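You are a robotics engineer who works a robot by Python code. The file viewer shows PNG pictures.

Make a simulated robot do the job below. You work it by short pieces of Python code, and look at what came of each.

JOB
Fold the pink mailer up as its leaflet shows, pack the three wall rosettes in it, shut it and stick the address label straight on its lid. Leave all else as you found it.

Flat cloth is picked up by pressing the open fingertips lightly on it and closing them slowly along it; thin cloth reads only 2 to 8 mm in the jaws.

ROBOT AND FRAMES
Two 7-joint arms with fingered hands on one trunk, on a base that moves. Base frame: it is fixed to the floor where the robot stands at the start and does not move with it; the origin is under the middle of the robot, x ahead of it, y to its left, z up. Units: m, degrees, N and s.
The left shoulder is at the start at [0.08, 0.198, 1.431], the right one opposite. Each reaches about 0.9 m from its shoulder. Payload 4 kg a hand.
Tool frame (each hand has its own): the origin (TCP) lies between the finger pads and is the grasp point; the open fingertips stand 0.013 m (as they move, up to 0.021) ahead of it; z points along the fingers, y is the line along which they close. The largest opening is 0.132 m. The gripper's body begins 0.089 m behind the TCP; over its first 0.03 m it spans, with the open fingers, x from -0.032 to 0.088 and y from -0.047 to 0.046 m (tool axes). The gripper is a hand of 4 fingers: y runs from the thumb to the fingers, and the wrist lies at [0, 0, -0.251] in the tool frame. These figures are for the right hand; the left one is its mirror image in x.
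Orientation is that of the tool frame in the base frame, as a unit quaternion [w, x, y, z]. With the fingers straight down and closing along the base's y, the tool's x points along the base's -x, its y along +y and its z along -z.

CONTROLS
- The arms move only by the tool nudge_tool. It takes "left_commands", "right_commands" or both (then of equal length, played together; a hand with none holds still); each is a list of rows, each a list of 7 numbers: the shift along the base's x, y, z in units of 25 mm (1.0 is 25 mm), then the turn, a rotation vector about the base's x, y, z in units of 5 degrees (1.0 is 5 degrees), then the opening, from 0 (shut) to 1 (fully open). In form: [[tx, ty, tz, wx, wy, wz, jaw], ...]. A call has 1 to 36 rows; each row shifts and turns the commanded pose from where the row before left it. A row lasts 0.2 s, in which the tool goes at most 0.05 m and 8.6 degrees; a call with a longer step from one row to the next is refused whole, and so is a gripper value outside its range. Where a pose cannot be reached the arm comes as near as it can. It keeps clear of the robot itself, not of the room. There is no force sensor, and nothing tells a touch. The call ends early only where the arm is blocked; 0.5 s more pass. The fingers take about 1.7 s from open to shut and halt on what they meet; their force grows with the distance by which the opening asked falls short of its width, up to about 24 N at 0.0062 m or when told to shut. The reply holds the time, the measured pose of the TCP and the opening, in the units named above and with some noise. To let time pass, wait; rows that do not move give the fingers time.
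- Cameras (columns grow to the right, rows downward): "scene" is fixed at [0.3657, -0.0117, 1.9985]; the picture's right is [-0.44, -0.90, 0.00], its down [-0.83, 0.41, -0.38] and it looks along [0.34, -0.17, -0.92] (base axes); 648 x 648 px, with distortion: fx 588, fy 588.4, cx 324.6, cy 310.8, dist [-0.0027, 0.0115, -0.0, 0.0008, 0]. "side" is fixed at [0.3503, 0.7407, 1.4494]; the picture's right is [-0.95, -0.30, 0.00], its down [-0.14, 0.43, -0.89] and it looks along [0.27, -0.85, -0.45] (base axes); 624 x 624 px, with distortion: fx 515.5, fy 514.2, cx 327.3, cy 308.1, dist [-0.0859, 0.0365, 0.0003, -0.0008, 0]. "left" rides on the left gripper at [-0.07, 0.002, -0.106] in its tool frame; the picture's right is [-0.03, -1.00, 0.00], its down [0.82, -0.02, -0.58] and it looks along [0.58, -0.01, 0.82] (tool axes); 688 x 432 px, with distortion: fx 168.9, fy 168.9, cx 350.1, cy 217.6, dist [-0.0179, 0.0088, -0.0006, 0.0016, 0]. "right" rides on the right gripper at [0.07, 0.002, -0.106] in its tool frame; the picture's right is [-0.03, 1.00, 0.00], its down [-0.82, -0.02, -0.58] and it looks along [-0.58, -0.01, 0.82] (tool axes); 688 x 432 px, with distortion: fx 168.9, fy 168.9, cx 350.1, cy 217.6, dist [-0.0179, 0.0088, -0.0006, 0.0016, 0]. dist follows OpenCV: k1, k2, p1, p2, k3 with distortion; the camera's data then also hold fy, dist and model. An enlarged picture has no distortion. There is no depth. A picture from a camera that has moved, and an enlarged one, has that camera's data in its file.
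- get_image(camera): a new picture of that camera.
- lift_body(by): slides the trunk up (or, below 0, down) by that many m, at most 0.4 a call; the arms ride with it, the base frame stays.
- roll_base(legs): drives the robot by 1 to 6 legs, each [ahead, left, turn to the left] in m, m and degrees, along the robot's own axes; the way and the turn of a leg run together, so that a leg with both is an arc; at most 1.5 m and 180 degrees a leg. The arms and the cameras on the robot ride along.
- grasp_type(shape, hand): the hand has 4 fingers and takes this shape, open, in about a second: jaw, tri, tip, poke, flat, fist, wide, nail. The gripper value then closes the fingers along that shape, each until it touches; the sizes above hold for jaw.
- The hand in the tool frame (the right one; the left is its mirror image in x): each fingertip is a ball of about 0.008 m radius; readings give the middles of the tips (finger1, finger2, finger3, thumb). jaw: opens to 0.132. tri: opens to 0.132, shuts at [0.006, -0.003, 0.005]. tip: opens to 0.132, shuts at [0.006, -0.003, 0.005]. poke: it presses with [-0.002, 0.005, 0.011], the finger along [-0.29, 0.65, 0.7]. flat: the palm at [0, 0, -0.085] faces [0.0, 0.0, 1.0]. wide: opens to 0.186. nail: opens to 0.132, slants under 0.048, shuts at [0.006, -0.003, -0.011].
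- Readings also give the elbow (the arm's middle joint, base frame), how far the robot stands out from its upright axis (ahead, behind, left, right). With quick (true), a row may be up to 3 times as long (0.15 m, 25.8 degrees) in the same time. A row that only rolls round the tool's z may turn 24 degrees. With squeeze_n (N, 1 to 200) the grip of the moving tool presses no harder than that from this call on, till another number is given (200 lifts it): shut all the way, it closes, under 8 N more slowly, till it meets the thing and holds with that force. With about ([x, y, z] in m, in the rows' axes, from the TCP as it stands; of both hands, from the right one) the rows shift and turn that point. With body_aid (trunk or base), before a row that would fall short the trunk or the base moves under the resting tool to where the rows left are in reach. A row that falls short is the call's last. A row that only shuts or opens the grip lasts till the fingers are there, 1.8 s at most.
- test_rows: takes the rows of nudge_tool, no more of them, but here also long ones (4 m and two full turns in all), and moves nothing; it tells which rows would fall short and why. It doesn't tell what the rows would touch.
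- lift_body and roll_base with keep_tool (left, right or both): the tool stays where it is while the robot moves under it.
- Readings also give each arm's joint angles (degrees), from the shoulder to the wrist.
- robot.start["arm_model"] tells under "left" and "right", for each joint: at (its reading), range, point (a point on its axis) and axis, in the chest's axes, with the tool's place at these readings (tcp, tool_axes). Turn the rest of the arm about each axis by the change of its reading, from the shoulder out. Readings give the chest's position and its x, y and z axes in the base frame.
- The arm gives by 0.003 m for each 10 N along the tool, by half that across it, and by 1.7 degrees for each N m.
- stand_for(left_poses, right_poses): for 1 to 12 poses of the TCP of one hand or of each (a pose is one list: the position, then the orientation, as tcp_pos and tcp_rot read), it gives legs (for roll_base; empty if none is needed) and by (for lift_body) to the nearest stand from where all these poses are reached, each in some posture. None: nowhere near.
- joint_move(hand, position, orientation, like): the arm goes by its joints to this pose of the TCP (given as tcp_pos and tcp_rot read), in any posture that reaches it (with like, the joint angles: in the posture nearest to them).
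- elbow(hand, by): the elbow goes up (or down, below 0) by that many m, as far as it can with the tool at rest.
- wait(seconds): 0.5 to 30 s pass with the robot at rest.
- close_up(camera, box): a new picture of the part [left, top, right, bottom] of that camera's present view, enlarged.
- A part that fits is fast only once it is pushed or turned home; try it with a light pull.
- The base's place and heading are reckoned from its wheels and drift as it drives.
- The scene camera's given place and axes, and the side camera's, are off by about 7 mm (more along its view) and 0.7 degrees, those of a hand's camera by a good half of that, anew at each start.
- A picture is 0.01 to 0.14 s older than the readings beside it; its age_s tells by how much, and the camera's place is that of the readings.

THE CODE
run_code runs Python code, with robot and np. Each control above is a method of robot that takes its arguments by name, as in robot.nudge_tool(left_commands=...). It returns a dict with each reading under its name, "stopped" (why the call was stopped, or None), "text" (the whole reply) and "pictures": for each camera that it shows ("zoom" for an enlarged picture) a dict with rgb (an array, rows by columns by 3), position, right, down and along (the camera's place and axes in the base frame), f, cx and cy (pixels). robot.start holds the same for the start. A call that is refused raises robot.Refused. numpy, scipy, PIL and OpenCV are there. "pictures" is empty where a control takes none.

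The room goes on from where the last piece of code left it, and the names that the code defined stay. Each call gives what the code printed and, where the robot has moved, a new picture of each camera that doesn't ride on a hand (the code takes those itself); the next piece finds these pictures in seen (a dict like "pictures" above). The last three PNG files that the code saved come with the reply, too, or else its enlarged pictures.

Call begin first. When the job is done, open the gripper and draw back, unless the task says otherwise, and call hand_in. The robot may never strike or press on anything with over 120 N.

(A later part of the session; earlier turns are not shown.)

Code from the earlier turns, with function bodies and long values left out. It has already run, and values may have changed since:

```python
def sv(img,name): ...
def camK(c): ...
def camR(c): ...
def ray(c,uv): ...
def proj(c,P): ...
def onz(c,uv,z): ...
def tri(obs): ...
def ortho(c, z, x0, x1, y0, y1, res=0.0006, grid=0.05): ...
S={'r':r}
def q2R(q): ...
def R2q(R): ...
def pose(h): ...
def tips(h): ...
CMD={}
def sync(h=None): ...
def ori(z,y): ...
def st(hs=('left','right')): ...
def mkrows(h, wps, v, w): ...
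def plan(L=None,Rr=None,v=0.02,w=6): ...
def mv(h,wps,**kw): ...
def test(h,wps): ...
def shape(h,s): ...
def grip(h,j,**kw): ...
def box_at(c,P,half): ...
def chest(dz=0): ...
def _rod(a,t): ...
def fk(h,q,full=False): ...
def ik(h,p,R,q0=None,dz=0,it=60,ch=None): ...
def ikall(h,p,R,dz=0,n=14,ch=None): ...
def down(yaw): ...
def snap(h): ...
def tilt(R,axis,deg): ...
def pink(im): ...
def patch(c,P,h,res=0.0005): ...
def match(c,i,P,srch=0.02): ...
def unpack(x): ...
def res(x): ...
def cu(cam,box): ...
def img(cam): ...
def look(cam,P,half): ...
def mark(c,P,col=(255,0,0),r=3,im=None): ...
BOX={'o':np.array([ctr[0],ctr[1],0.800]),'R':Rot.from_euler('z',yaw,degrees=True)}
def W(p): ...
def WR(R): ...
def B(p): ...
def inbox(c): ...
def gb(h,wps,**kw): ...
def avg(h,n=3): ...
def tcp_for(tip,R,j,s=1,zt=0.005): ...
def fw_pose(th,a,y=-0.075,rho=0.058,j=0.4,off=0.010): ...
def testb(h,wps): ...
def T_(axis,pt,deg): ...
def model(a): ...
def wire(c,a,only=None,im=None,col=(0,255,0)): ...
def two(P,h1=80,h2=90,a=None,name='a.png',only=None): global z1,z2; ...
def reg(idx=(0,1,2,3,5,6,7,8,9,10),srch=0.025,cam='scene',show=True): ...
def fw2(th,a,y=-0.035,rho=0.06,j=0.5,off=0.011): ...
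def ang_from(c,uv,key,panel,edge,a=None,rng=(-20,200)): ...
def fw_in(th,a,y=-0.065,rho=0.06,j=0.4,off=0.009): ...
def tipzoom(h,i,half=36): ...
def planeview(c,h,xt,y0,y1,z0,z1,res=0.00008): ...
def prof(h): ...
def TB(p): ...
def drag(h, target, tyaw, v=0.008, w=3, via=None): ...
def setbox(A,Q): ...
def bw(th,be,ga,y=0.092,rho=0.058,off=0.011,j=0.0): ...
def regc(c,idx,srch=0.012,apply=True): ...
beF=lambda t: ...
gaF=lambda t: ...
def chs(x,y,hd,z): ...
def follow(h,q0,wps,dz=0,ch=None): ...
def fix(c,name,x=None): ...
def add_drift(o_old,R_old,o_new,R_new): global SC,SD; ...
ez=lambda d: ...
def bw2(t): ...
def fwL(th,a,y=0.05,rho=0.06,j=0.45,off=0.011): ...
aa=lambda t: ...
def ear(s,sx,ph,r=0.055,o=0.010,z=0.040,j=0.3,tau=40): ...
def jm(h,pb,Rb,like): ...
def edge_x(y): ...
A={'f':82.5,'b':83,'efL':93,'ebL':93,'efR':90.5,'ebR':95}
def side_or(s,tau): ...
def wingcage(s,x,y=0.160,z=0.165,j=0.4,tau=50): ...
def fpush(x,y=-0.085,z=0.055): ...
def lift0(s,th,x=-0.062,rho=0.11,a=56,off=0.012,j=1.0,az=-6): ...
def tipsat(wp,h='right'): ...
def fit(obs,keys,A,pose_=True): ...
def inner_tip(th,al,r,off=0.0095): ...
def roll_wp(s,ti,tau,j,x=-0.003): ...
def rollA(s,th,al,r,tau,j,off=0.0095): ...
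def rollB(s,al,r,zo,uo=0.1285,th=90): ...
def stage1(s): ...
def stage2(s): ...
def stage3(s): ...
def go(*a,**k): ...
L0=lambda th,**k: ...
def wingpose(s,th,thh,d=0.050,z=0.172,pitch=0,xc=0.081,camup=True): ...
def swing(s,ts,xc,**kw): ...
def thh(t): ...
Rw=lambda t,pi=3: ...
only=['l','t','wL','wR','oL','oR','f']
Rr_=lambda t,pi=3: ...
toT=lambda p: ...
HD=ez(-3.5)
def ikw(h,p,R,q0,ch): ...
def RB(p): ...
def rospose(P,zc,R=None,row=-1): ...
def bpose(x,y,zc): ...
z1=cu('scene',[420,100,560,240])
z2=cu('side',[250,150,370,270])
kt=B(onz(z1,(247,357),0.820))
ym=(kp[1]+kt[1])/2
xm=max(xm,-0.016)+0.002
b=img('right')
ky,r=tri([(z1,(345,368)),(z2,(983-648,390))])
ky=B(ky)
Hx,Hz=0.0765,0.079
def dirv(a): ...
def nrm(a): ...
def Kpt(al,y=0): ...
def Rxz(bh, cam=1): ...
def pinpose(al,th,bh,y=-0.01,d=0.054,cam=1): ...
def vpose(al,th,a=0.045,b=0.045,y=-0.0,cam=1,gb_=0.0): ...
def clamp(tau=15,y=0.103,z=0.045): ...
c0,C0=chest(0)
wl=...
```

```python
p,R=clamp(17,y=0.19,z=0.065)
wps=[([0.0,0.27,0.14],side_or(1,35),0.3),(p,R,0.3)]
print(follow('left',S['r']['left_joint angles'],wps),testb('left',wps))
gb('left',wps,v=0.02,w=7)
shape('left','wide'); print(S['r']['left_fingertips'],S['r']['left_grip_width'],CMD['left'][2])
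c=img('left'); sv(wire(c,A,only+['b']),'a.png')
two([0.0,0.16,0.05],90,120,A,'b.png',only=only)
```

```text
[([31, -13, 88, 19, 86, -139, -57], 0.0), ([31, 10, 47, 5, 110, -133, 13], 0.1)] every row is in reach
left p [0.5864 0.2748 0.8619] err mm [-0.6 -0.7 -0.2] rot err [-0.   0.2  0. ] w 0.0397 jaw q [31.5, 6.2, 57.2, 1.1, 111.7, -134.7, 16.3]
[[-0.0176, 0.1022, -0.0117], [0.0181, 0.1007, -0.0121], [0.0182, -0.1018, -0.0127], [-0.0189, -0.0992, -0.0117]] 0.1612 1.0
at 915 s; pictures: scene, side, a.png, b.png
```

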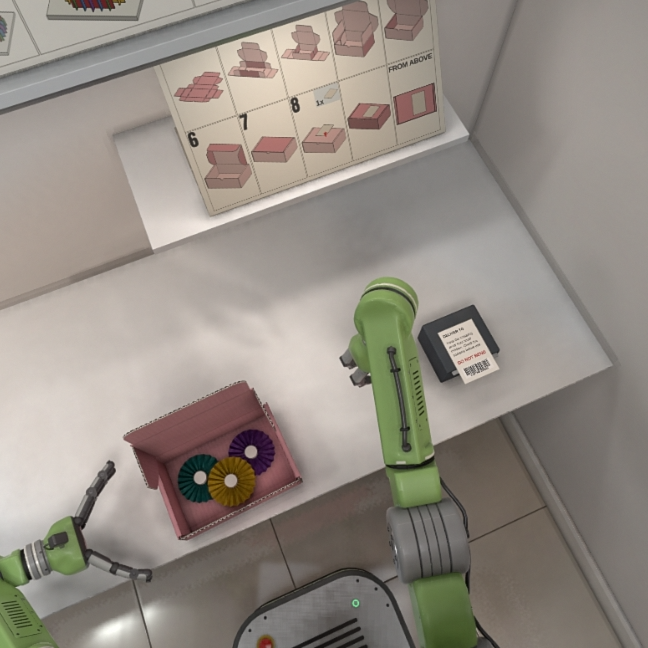

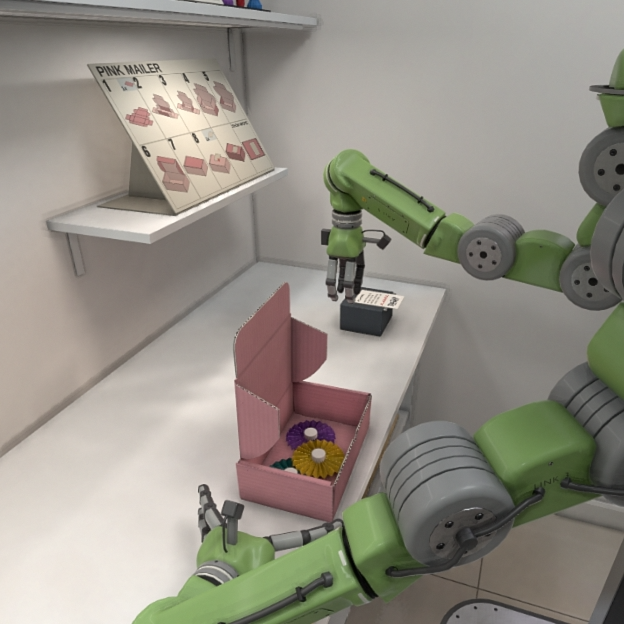

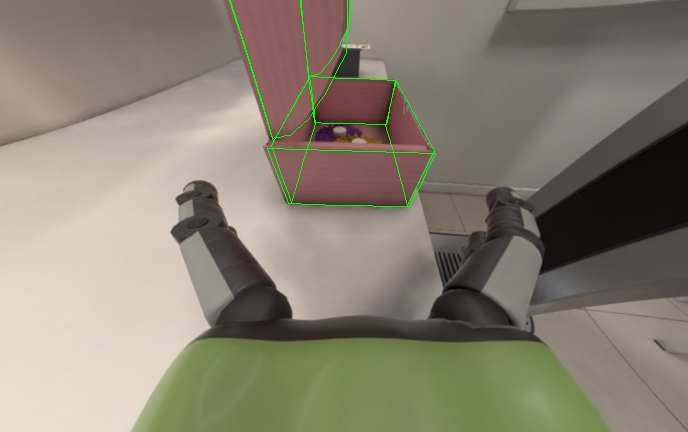

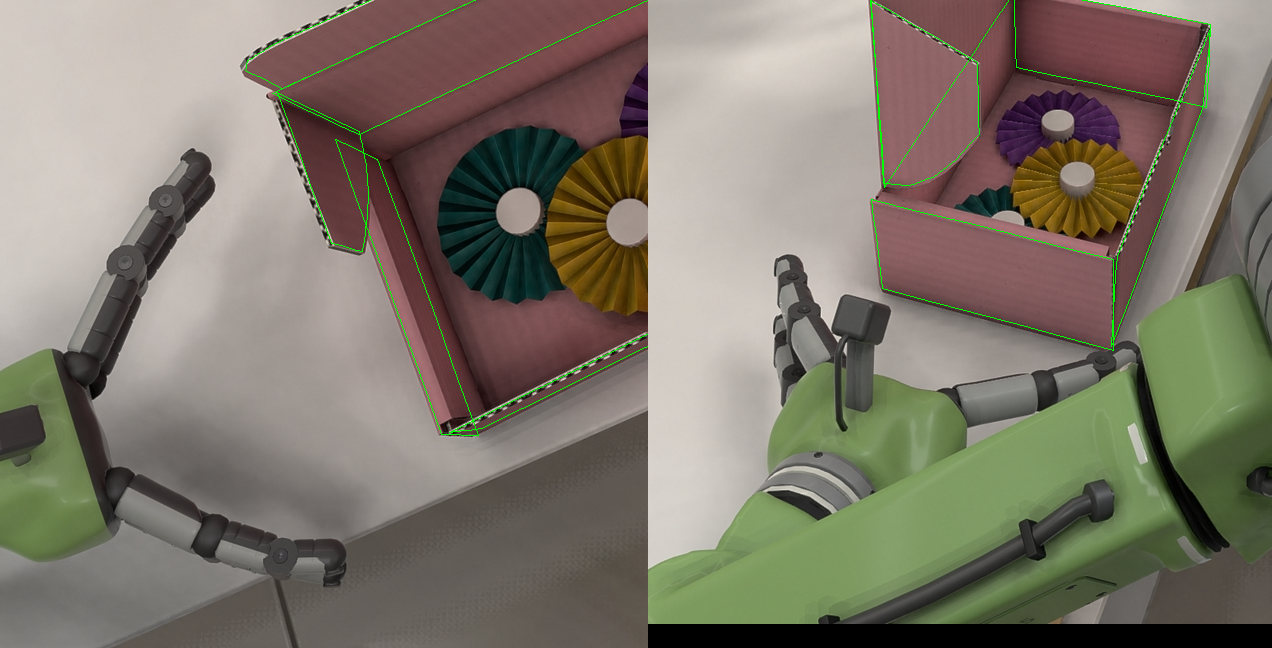

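```python
gb('left',[(B(CMD['left'][0])+[0,0.03,0.03],None,None)],v=0.02)
shape('left','jaw'); grip('left',0.33)
Rh=side_or(1,20); ph=np.array([-0.037,0.1150,0.056])-Rh.apply([0,0,0.005])
wps=[([-0.02,0.22,0.13],side_or(1,40),0.33),(ph+[0,0.015,0.05],Rh,0.33)]
print(testb('left',wps+[(ph,Rh)])); gb('left',wps,v=0.02,w=7)
p,R=pinpose(89,0,62,y=-0.01); pre=p-R.apply([0,0,0.05])
wr=[([0.0,-0.25,0.26],tilt(down(45),'y',-25),0.3),([0.0,-0.16,0.34],R,0.3),(pre,R,0.3)]
print(follow('right',S['r']['right_joint angles'],wr),testb('right',wr))
c=img('left'); sv(wire(c,A,only+['b','iL']),'a.png')
```

```text
left p [0.5873 0.3046 0.8922] err mm [-0.2 -0.9  0.1] rot err [ 0.   0.2 -0. ] w 0.1856 wide q [34.9, 6.8, 60.5, 1.1, 117.6, -143.6, 24.9]
left p [0.5873 0.3046 0.8922] err mm [-0.2 -0.9  0.1] rot err [-0.   0.1 -0.1] w 0.0427 jaw q [34.9, 6.8, 60.5, 1.1, 117.6, -143.6, 24.9]
every row is in reach
left p [0.549  0.2268 0.9103] err mm [-0.2 -0.6 -0.4] rot err [ 0.1 -0.1 -0.1] w 0.0435 jaw q [4.3, -31.6, 76.0, 64.4, 73.2, -137.6, -31.9]
[([9, -27, 80, 83, 62, -143, -88], 0.0), ([-8, -25, 90, 80, 69, -161, -106], 0.0), ([-30, -1, 74, 68, 51, -153, -97], 0.1)] every row is in reach
at 924 s; pictures: scene, side, a.png
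```

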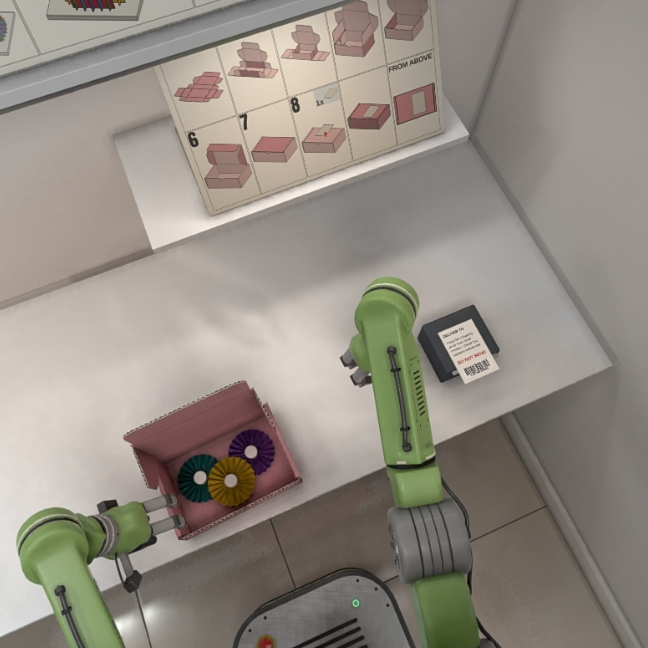

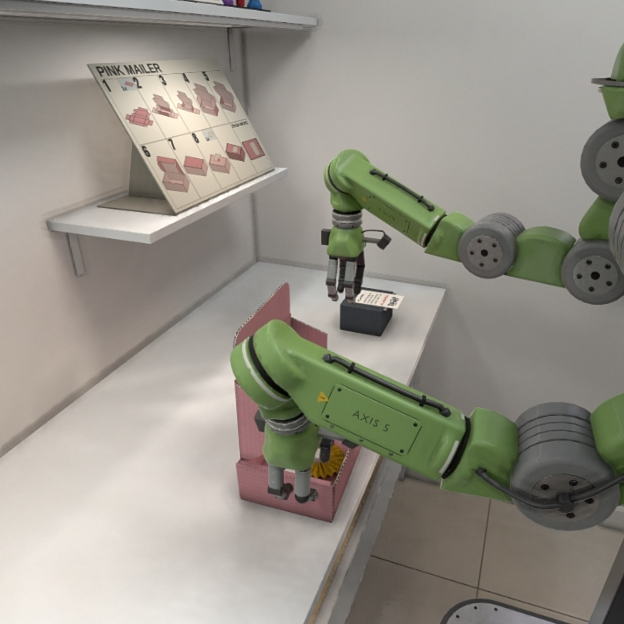

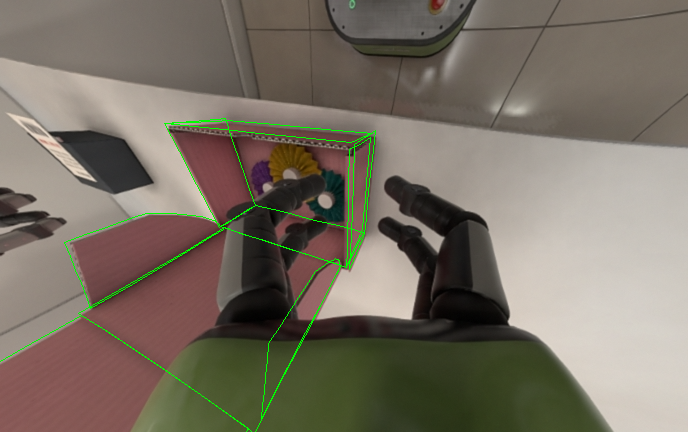

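```python
gb('right',wr,v=0.025,w=7)
cl=cu('left',[150,100,400,257]); cr=img('right')
crz=cu('right',[170,60,520,280])
sv(np.vstack([wire(cl,A,only),wire(crz,A,only)]),'a.png'); sv(np.vstack([cl['rgb'],crz['rgb']]),'b.png')
two([0.03,0.0,0.2],110,130,A,'c.png',only=only)
```

```text
right p [0.6305 0.0857 1.1307] err mm [-0.4  1.4  1.2] rot err [-0.   0.1  0. ] w 0.04 jaw q [-30.0, -4.5, 77.7, 65.4, 47.1, -147.9, -101.3]
at 930 s; pictures: scene, side, a.png, b.png, c.png
```

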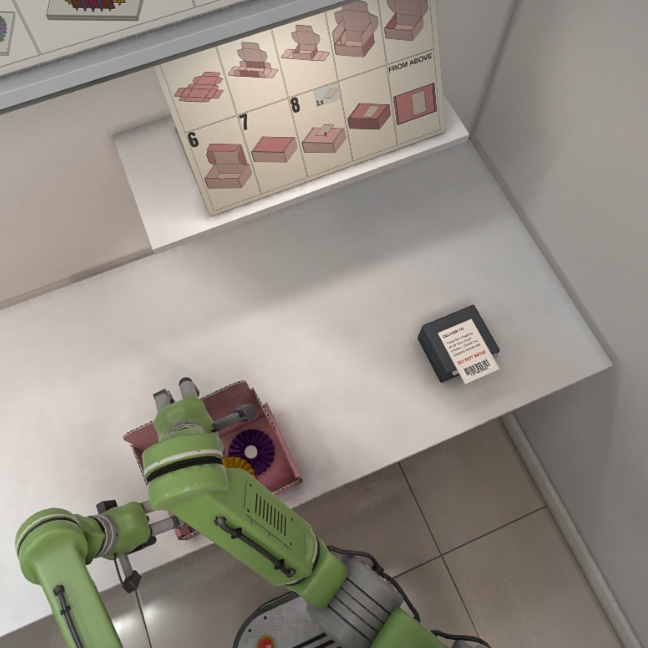

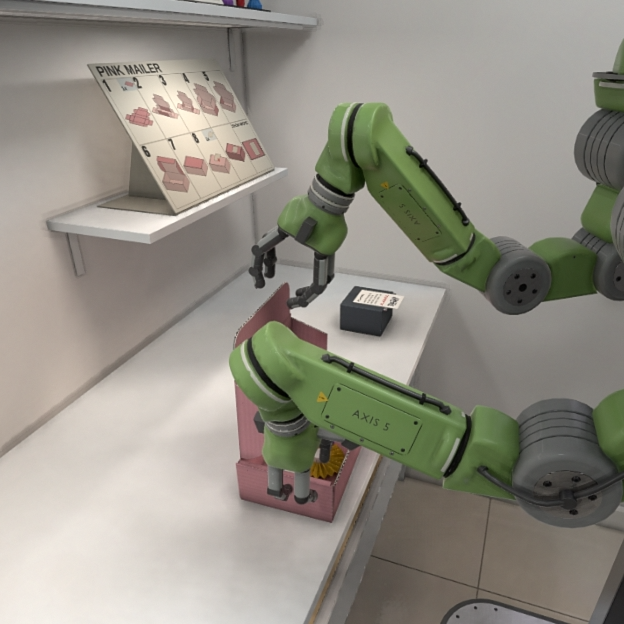

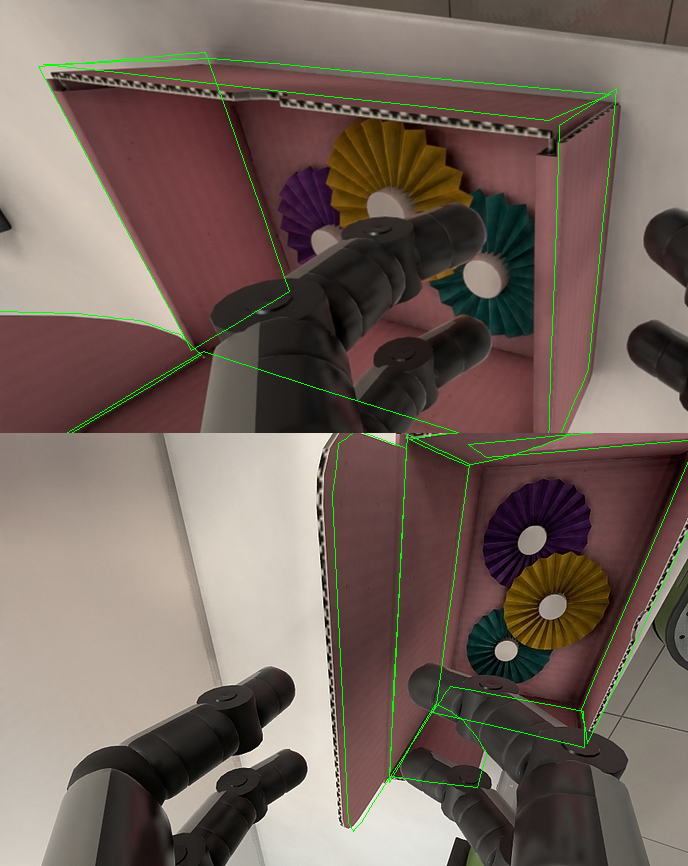

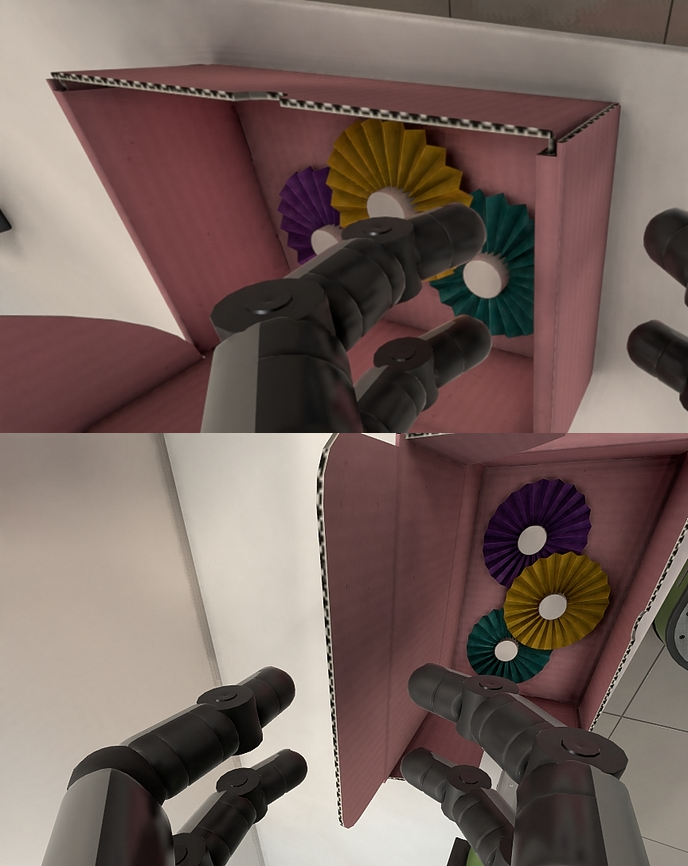

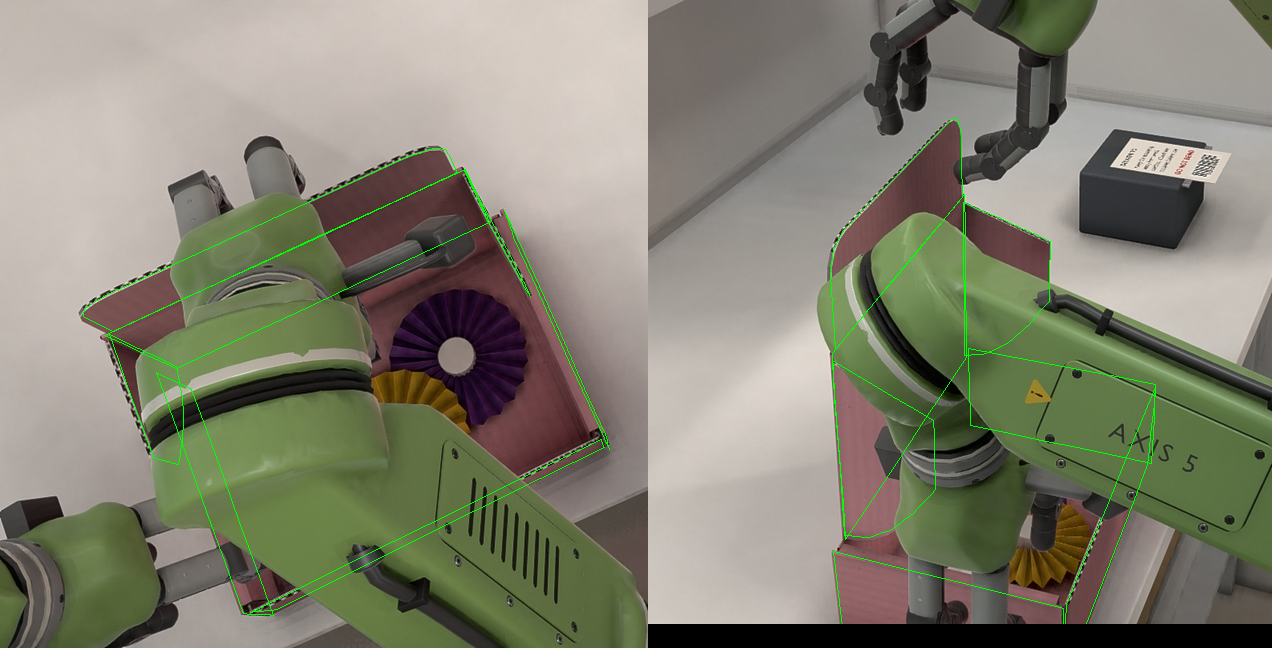

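```python
kp=B(onz(z1,(456,355),0.820)); print('scene purple',kp,'earlier teal',kt)
hp=B(onz(crz,(532,108),0.820)); ht=B(onz(crz,(506,217),0.820)); ht2=B(onz(cl,(483,279),0.820))
print(hp-kp,ht-kt,ht2-kt)
dd=np.mean([hp-kp,ht-kt,ht2-kt],0); print(dd)
```

```text
scene purple [ 0.0183 -0.0514  0.02  ] earlier teal [0.0159 0.0549 0.02  ]
[ 0.002  -0.0007 -0.    ] [ 0.0034 -0.0018 -0.    ] [ 0.0023  0.0028 -0.    ]
[ 0.0026  0.0001 -0.    ]
at 930 s; pictures: none, as the robot has not moved
```

```python
o_old=BOX['o'].copy(); o_new=W([0.0026,0,0]); add_drift(o_old,BOX['R'],o_new,BOX['R']); BOX['o']=o_new; print(BOX['o'])
gb('left',[(ph+[0.001,0.006,0.02],Rh,0.3),(ph+[0.001,0,0],Rh,0.3)],v=0.008)
grip('left',0.12); grip('left',0.0,squeeze_n=20)
p,R=pinpose(89.5,0,64,y=0.0)
gb('right',[(p-R.apply([0,0,0.03])+[0.004,0,0],R,0.3),(p,R,0.3)],v=0.008)
a=img('right')
grip('right',0.12); grip('right',0.0,squeeze_n=20)
b=img('right'); sv(np.vstack([wire(a,A,only),wire(b,A,only)]),'a.png')
two([0.03,0.0,0.2],110,130,A,'c.png',only=only)
```

```text
[0.5865 0.0951 0.8   ]
left p [0.5527 0.2124 0.8597] err mm [ 0.2  0.  -1. ] rot err [-0.1 -0.1 -0.2] w 0.0387 jaw q [2.1, -27.6, 65.6, 63.7, 64.2, -124.9, -40.8]
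left p [0.5527 0.2126 0.8597] err mm [ 0.2  0.2 -1. ] rot err [ 0.1 -0.1 -0.1] w 0.0189 jaw q [2.0, -27.7, 65.6, 63.8, 64.0, -124.9, -40.7]
left p [0.5528 0.2127 0.8597] err mm [ 0.3  0.3 -1. ] rot err [ 0.1 -0.1 -0.1] w 0.0189 jaw q [2.0, -27.7, 65.7, 63.7, 64.0, -125.0, -40.7]
right p [0.659  0.0941 1.0878] err mm [-0.1  0.3  2.3] rot err [ 0.1 -0.2  0. ] w 0.04 jaw q [-29.1, 1.1, 66.6, 64.6, 41.1, -138.0, -107.9]
right p [0.6588 0.0941 1.088 ] err mm [-0.3  0.3  2.5] rot err [ 0.1 -0.2  0. ] w 0.0148 jaw q [-29.1, 1.1, 66.6, 64.6, 41.1, -138.1, -107.9]
right p [0.6587 0.0942 1.0874] err mm [-0.4  0.4  1.9] rot err [ 0.1 -0.1  0. ] w 0.0012 jaw q [-29.1, 1.1, 66.6, 64.5, 41.2, -138.1, -107.8]
at 938 s; pictures: scene, side, a.png, c.png
```

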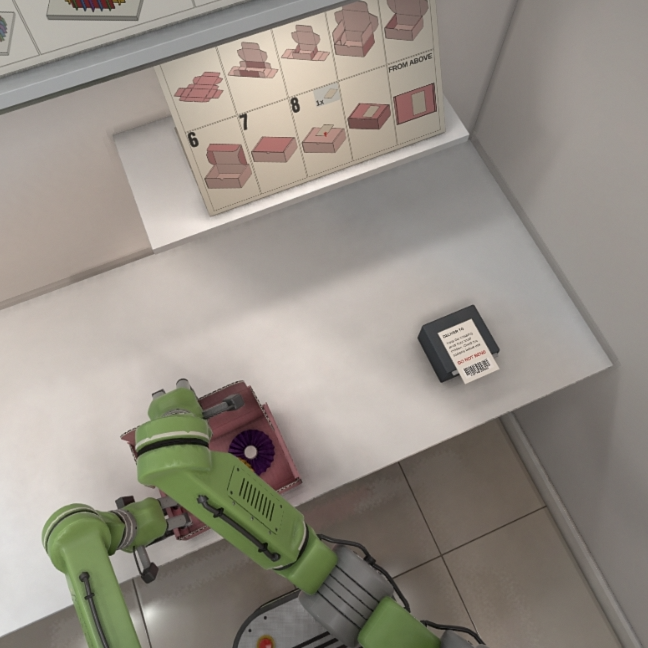

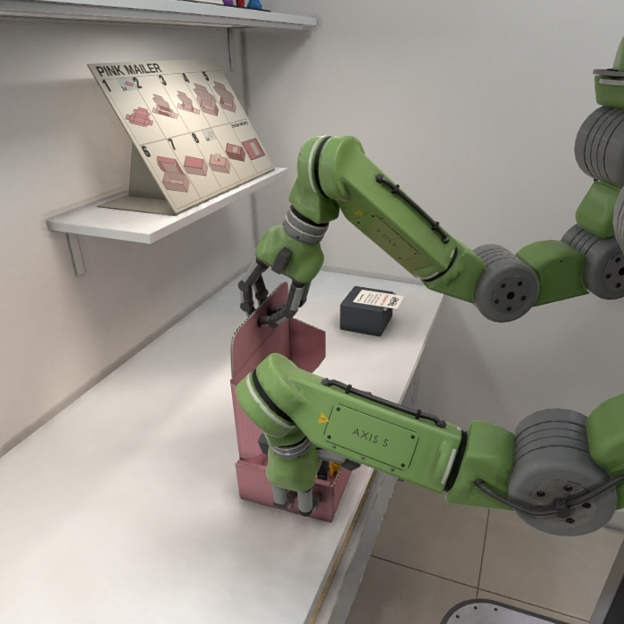

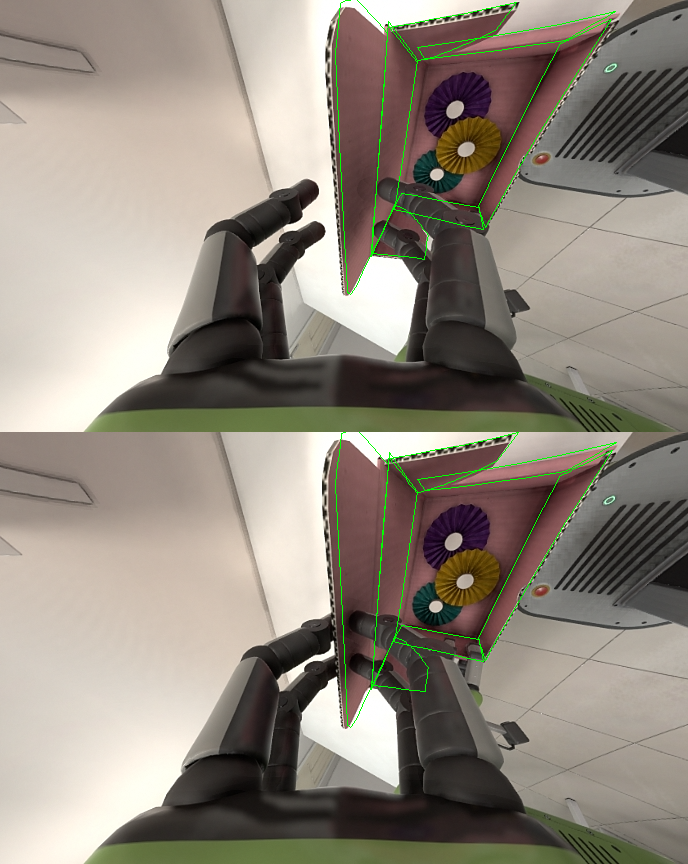

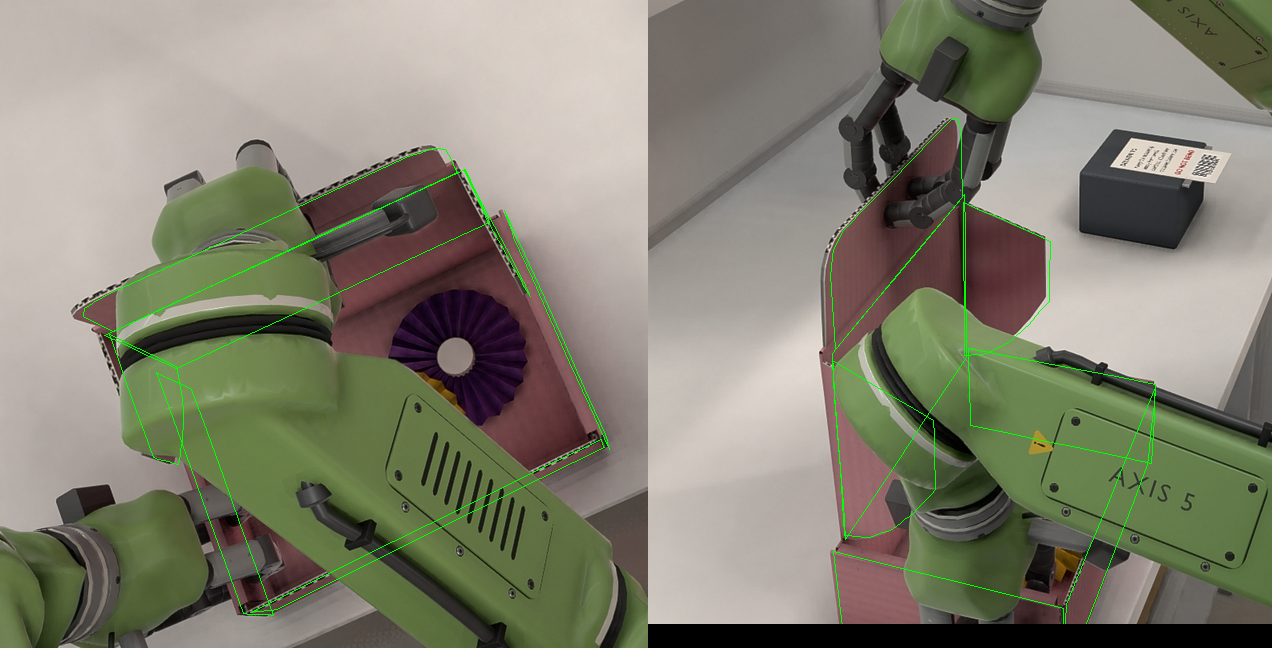

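```python
print(S['r']['left_fingertips']); print(B(tips('left')).round(4))
cl=cu('left',[220,130,480,293]); sv(wire(cl,A,['oL','iL','f']),'a.png')
z1=look('scene',W([-0.035,0.115,0.07]),35); sv(z1['rgb'],'b.png')
```

```text
[[-0.0181, 0.0101, 0.0029], [0.0172, 0.0099, 0.0019], [0.0181, -0.0107, 0.0021], [-0.0191, -0.0107, 0.002]]
[[-0.0536  0.1065  0.0605]
 [-0.0183  0.107   0.0614]
 [-0.0174  0.1263  0.0542]
 [-0.0546  0.1264  0.0543]]
at 938 s; pictures: a.png, b.png
```

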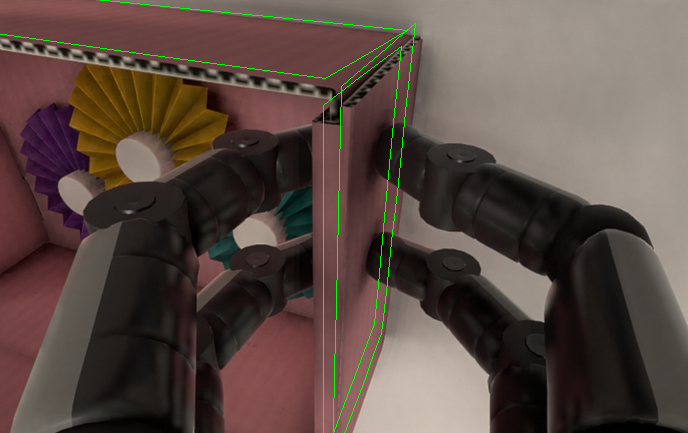

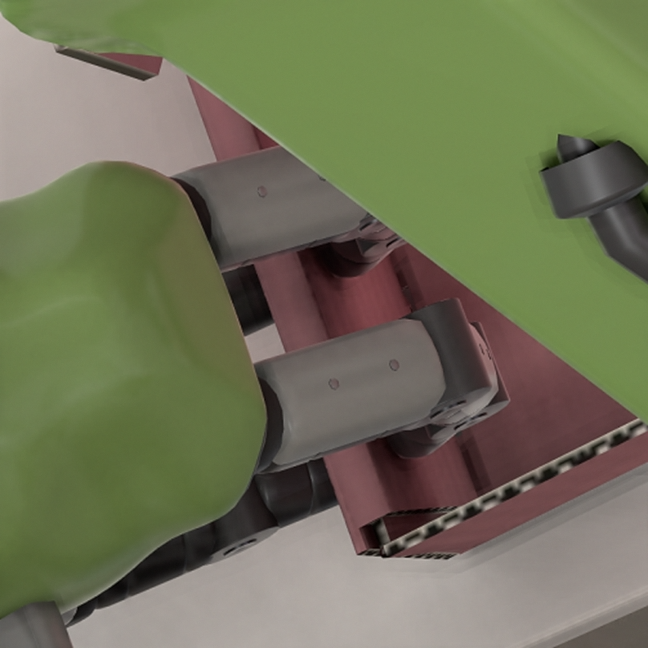

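```python
BOX['o']=W([0,0.002,0])
seq=[(88.5,10,56),(87,20,47),(86,32,38),(86,45,28)]
wps=[pinpose(a,t,b,y=-0.002,d=0.054) for a,t,b in seq]
print(testb('right',wps+[pinpose(87,70,12,y=0),pinpose(88,106,0,y=0)]))
gb('right',wps,v=0.008,w=4)
A['l']=4;A['t']=45
b=img('right'); sv(wire(b,A,only),'a.png')
two([0.03,0.0,0.2],110,130,A,'c.png',only=only)
```

```text
every row is in reach
right p [0.6046 0.0942 1.0681] err mm [-3.  -0.5  3.7] rot err [0.  0.2 0. ] w 0.0014 jaw q [-43.2, -25.8, 45.2, 106.8, -9.6, -88.5, -122.0]
at 941 s; pictures: scene, side, a.png, c.png
```

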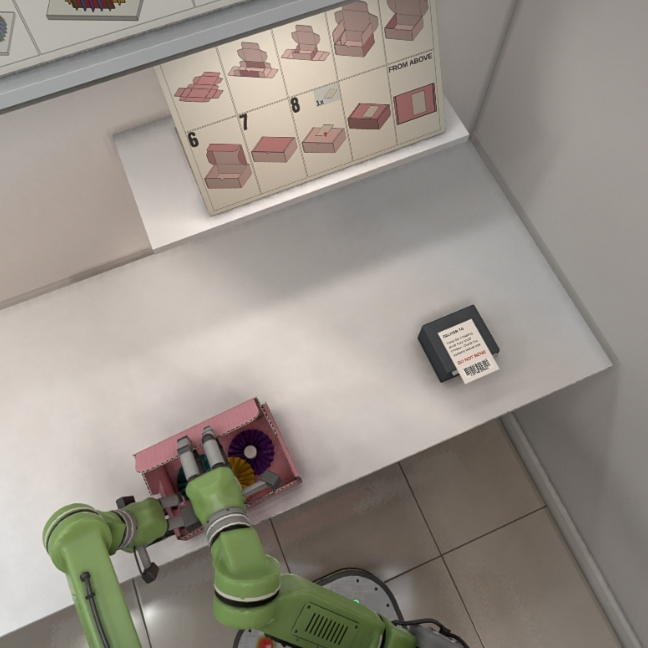

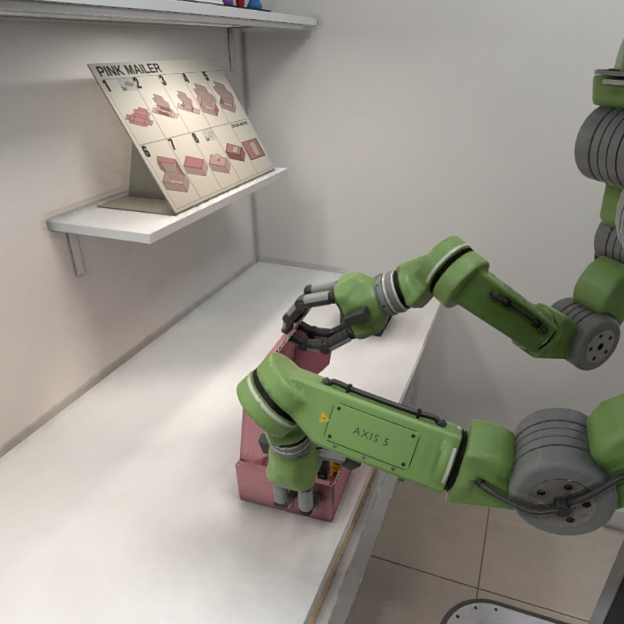

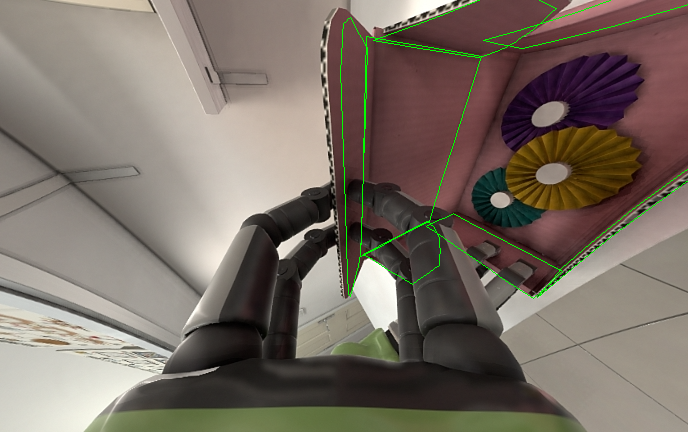

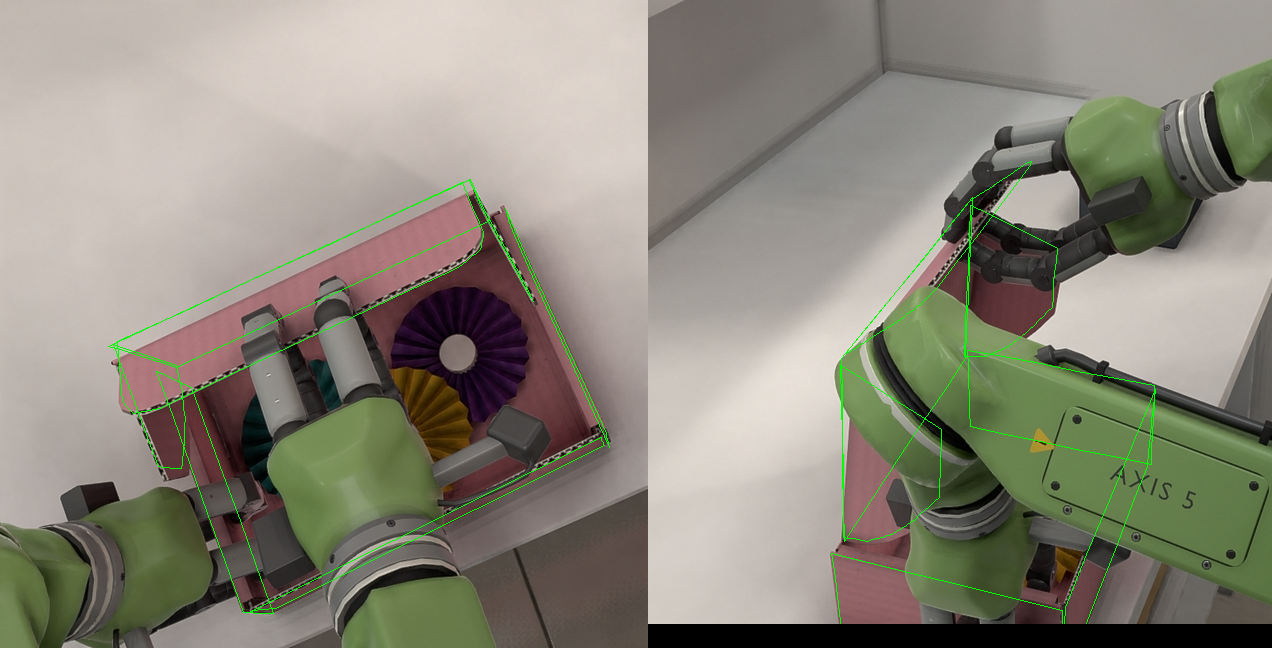

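```python
seq=[(88,60,20),(89,75,12),(89,90,5),(89,106,-2)]
wps=[pinpose(a,t,b,y=-0.002,d=0.054) for a,t,b in seq]
gb('right',wps,v=0.008,w=4)
A['l']=1;A['t']=102
b=img('right'); sv(wire(b,A,only),'a.png')
two([0.03,0.0,0.2],110,130,A,'c.png',only=only)
```

```text
right p [0.6016 0.0943 1.0149] err mm [-2.2 -0.5  3.9] rot err [-0.4 -0.4  0.2] w 0.0017 jaw q [-47.9, -23.5, 18.0, 101.5, -74.0, -51.4, -82.9]
at 943 s; pictures: scene, side, a.png, c.png
```

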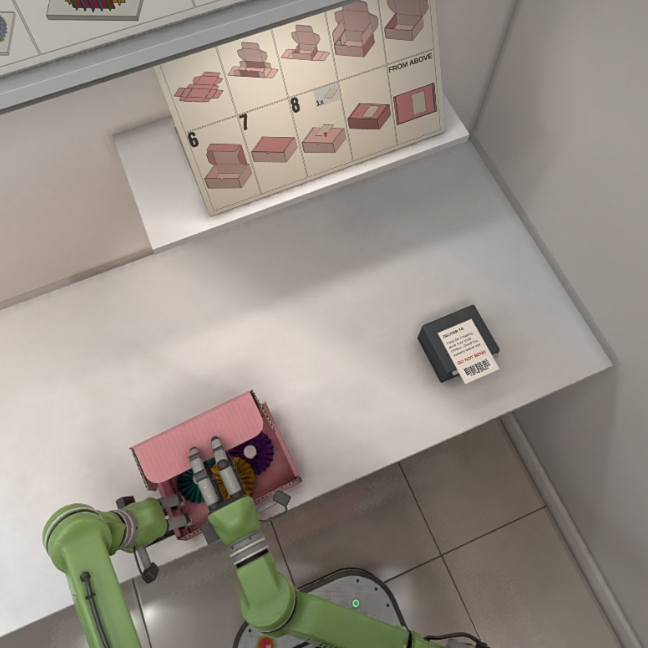

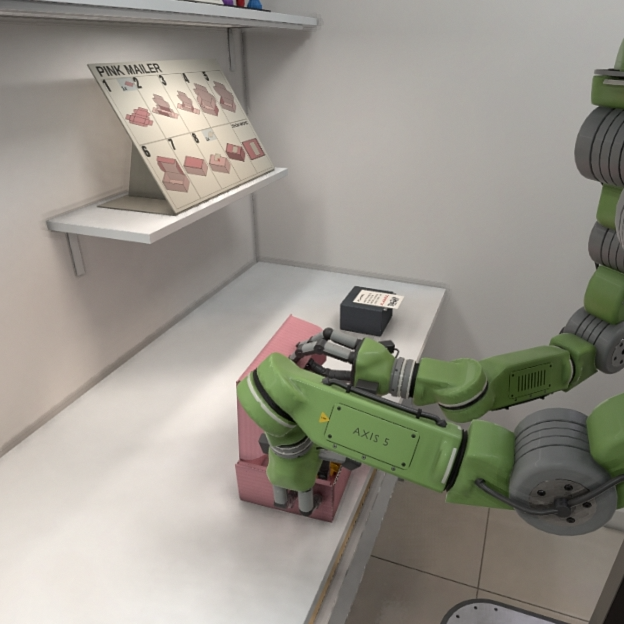

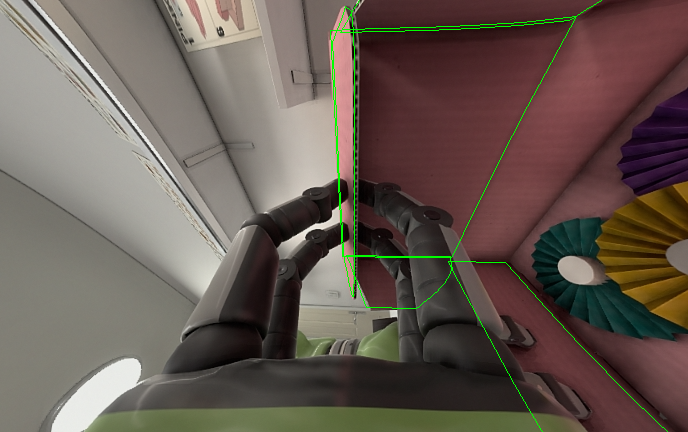

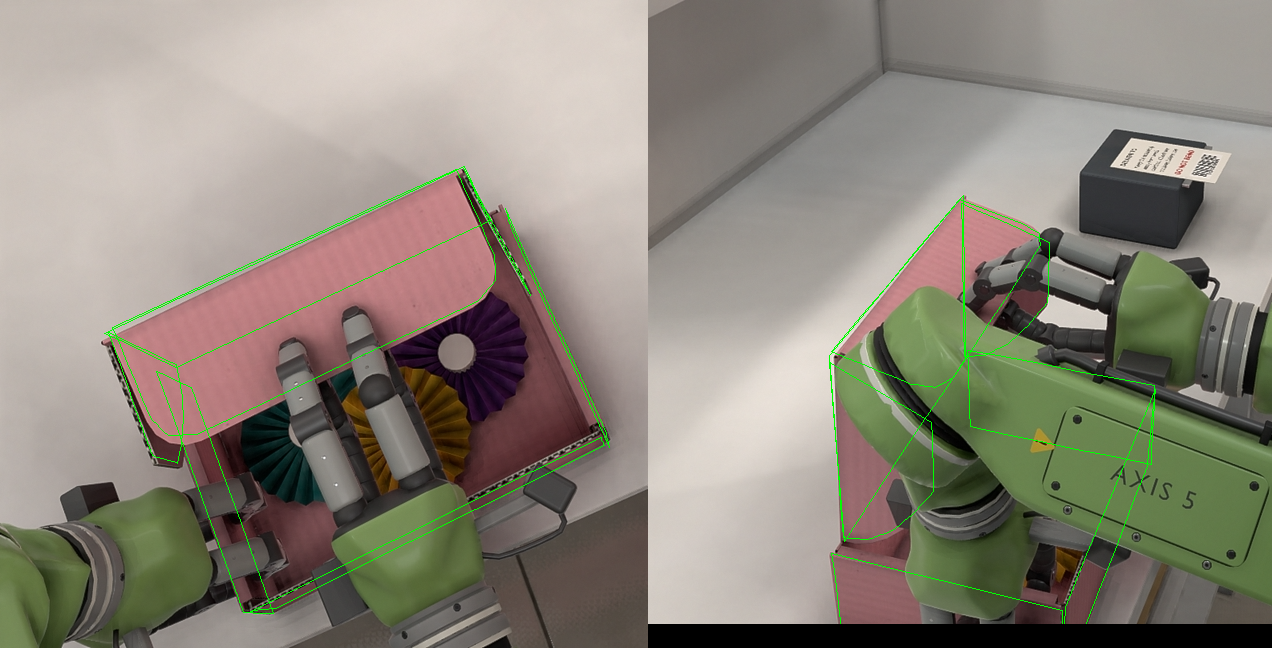

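```python
seq=[(89,88,5),(89,74,12),(89,63,18)]
gb('right',[pinpose(a,t,b,y=-0.002,d=0.055) for a,t,b in seq],v=0.008,w=4)
grip('left',0.3,squeeze_n=200)
gb('left',[(ph+[0.0,0.008,0.025],Rh,0.3),(ph+[0,0.02,0.055],Rh,0.3),([0.0,0.24,0.13],side_or(1,10),0.3),([0.06,0.27,0.15],side_or(1,0),0.3)],v=0.015)
A['l']=1;A['t']=63
seq2=[(80,64,12),(70,66,5),(60,68,0),(50,70,-3),(43,71,-5)]
print(testb('right',[pinpose(a,t,b,y=-0.002,d=0.055) for a,t,b in seq2]))
print(follow('right',S['r']['right_joint angles'],[pinpose(a,t,b,y=-0.002,d=0.055) for a,t,b in seq2]))
b=img('right'); sv(wire(b,A,only),'a.png')
two([0.03,0.0,0.15],110,130,A,'c.png',only=only)
```

```text
right p [0.6039 0.0956 1.053 ] err mm [-2.4  0.9  0.4] rot err [-0.2 -0.2  0.3] w 0.0018 jaw q [-45.9, -28.4, 37.4, 107.9, -27.5, -71.1, -117.3]
left p [0.5537 0.2121 0.8597] err mm [ 1.2 -0.3 -1. ] rot err [-0.  -0.1 -0.1] w 0.0394 jaw q [2.1, -27.9, 66.3, 62.4, 63.3, -123.6, -41.9]
left p [0.6516 0.3663 0.9504] err mm [0.5 0.3 0.4] rot err [ 0.1  0.3 -0.2] w 0.0402 jaw q [11.0, -2.1, 68.7, 43.6, 56.3, -143.1, -41.1]
every row is in reach
[([-50, -31, 32, 110, -41, -66, -107], 0.2), ([-56, -32, 24, 110, -58, -64, -90], 0.0), ([-61, -32, 18, 107, -70, -68, -75], 0.2), ([-65, -30, 14, 103, -75, -73, -64], 0.1), ([-68, -28, 11, 99, -78, -77, -56], 0.0)]
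at 951 s; pictures: scene, side, a.png, c.png
```

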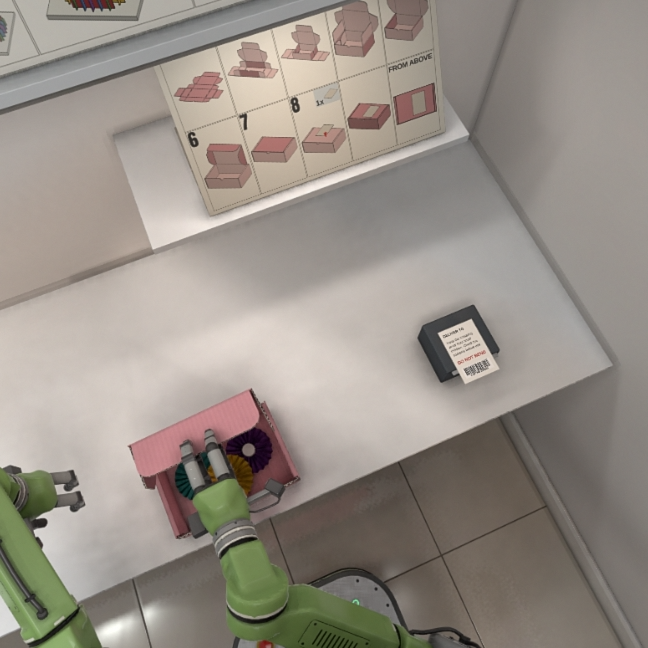

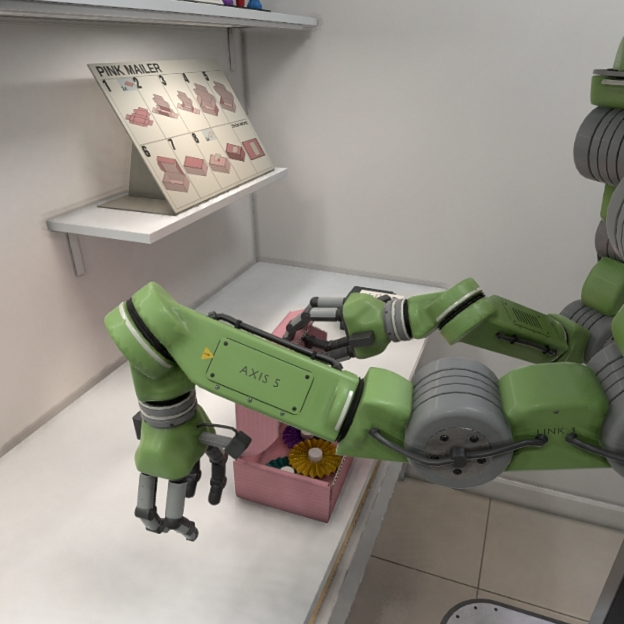

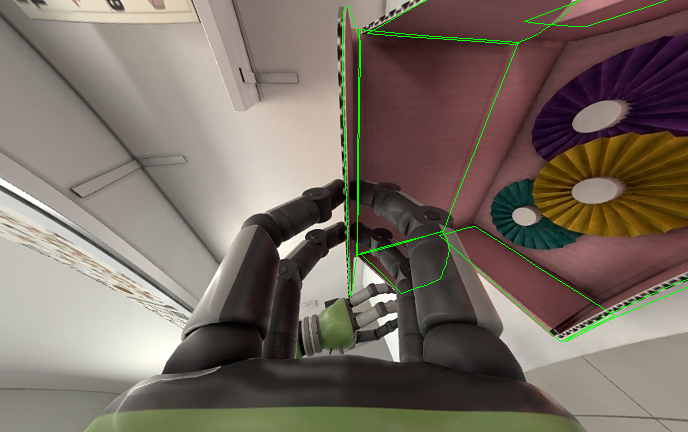

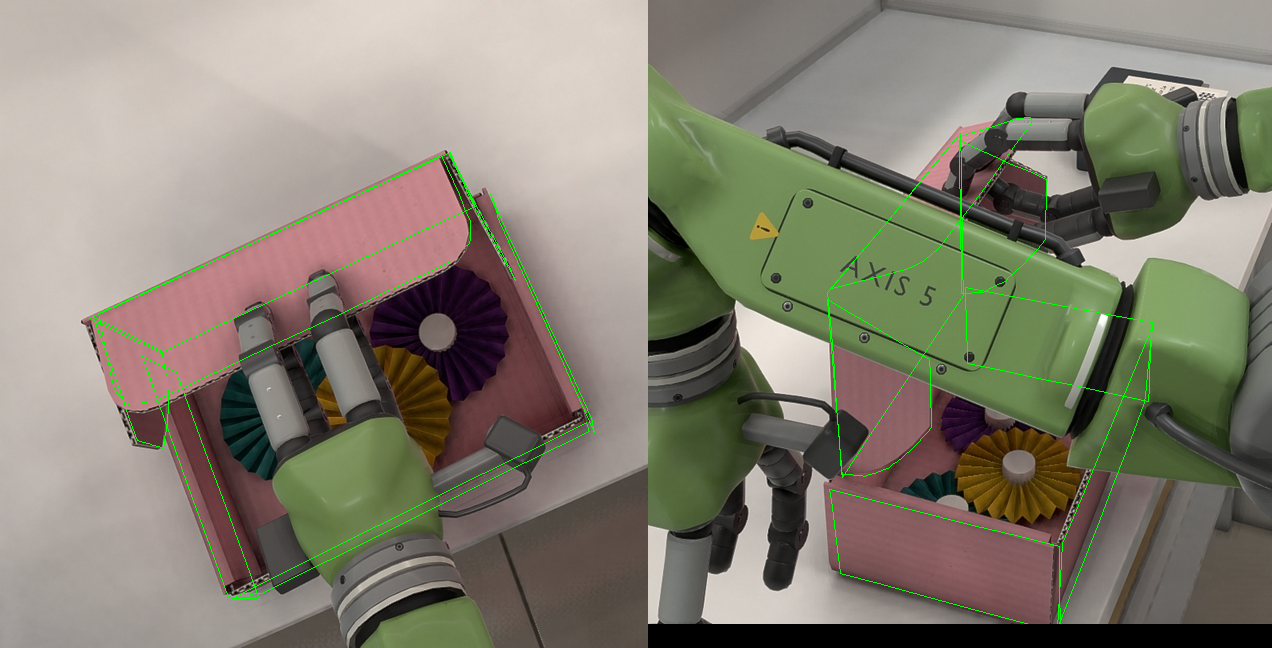

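```python
p,R=clamp(15,y=0.21,z=0.085)
wps=[([0.02,0.26,0.13],side_or(1,40),0.6),(p+[-0.01,0,0],R,0.6)]
print(testb('left',wps)); gb('left',wps,v=0.02,w=7)
two([0.0,0.0,0.12],100,115,None,'c.png',only=only)
cl=cu('left',[200,0,500,220]); sv(wire(cl,A,only+['b']),'a.png')
```

```text
every row is in reach
left p [0.5799 0.2961 0.8818] err mm [-0.1 -1.4 -0.6] rot err [-0.2  0.3  0.1] w 0.0785 jaw q [34.5, 6.7, 52.3, 8.1, 119.4, -143.9, 24.9]
at 955 s; pictures: scene, side, c.png, a.png
```

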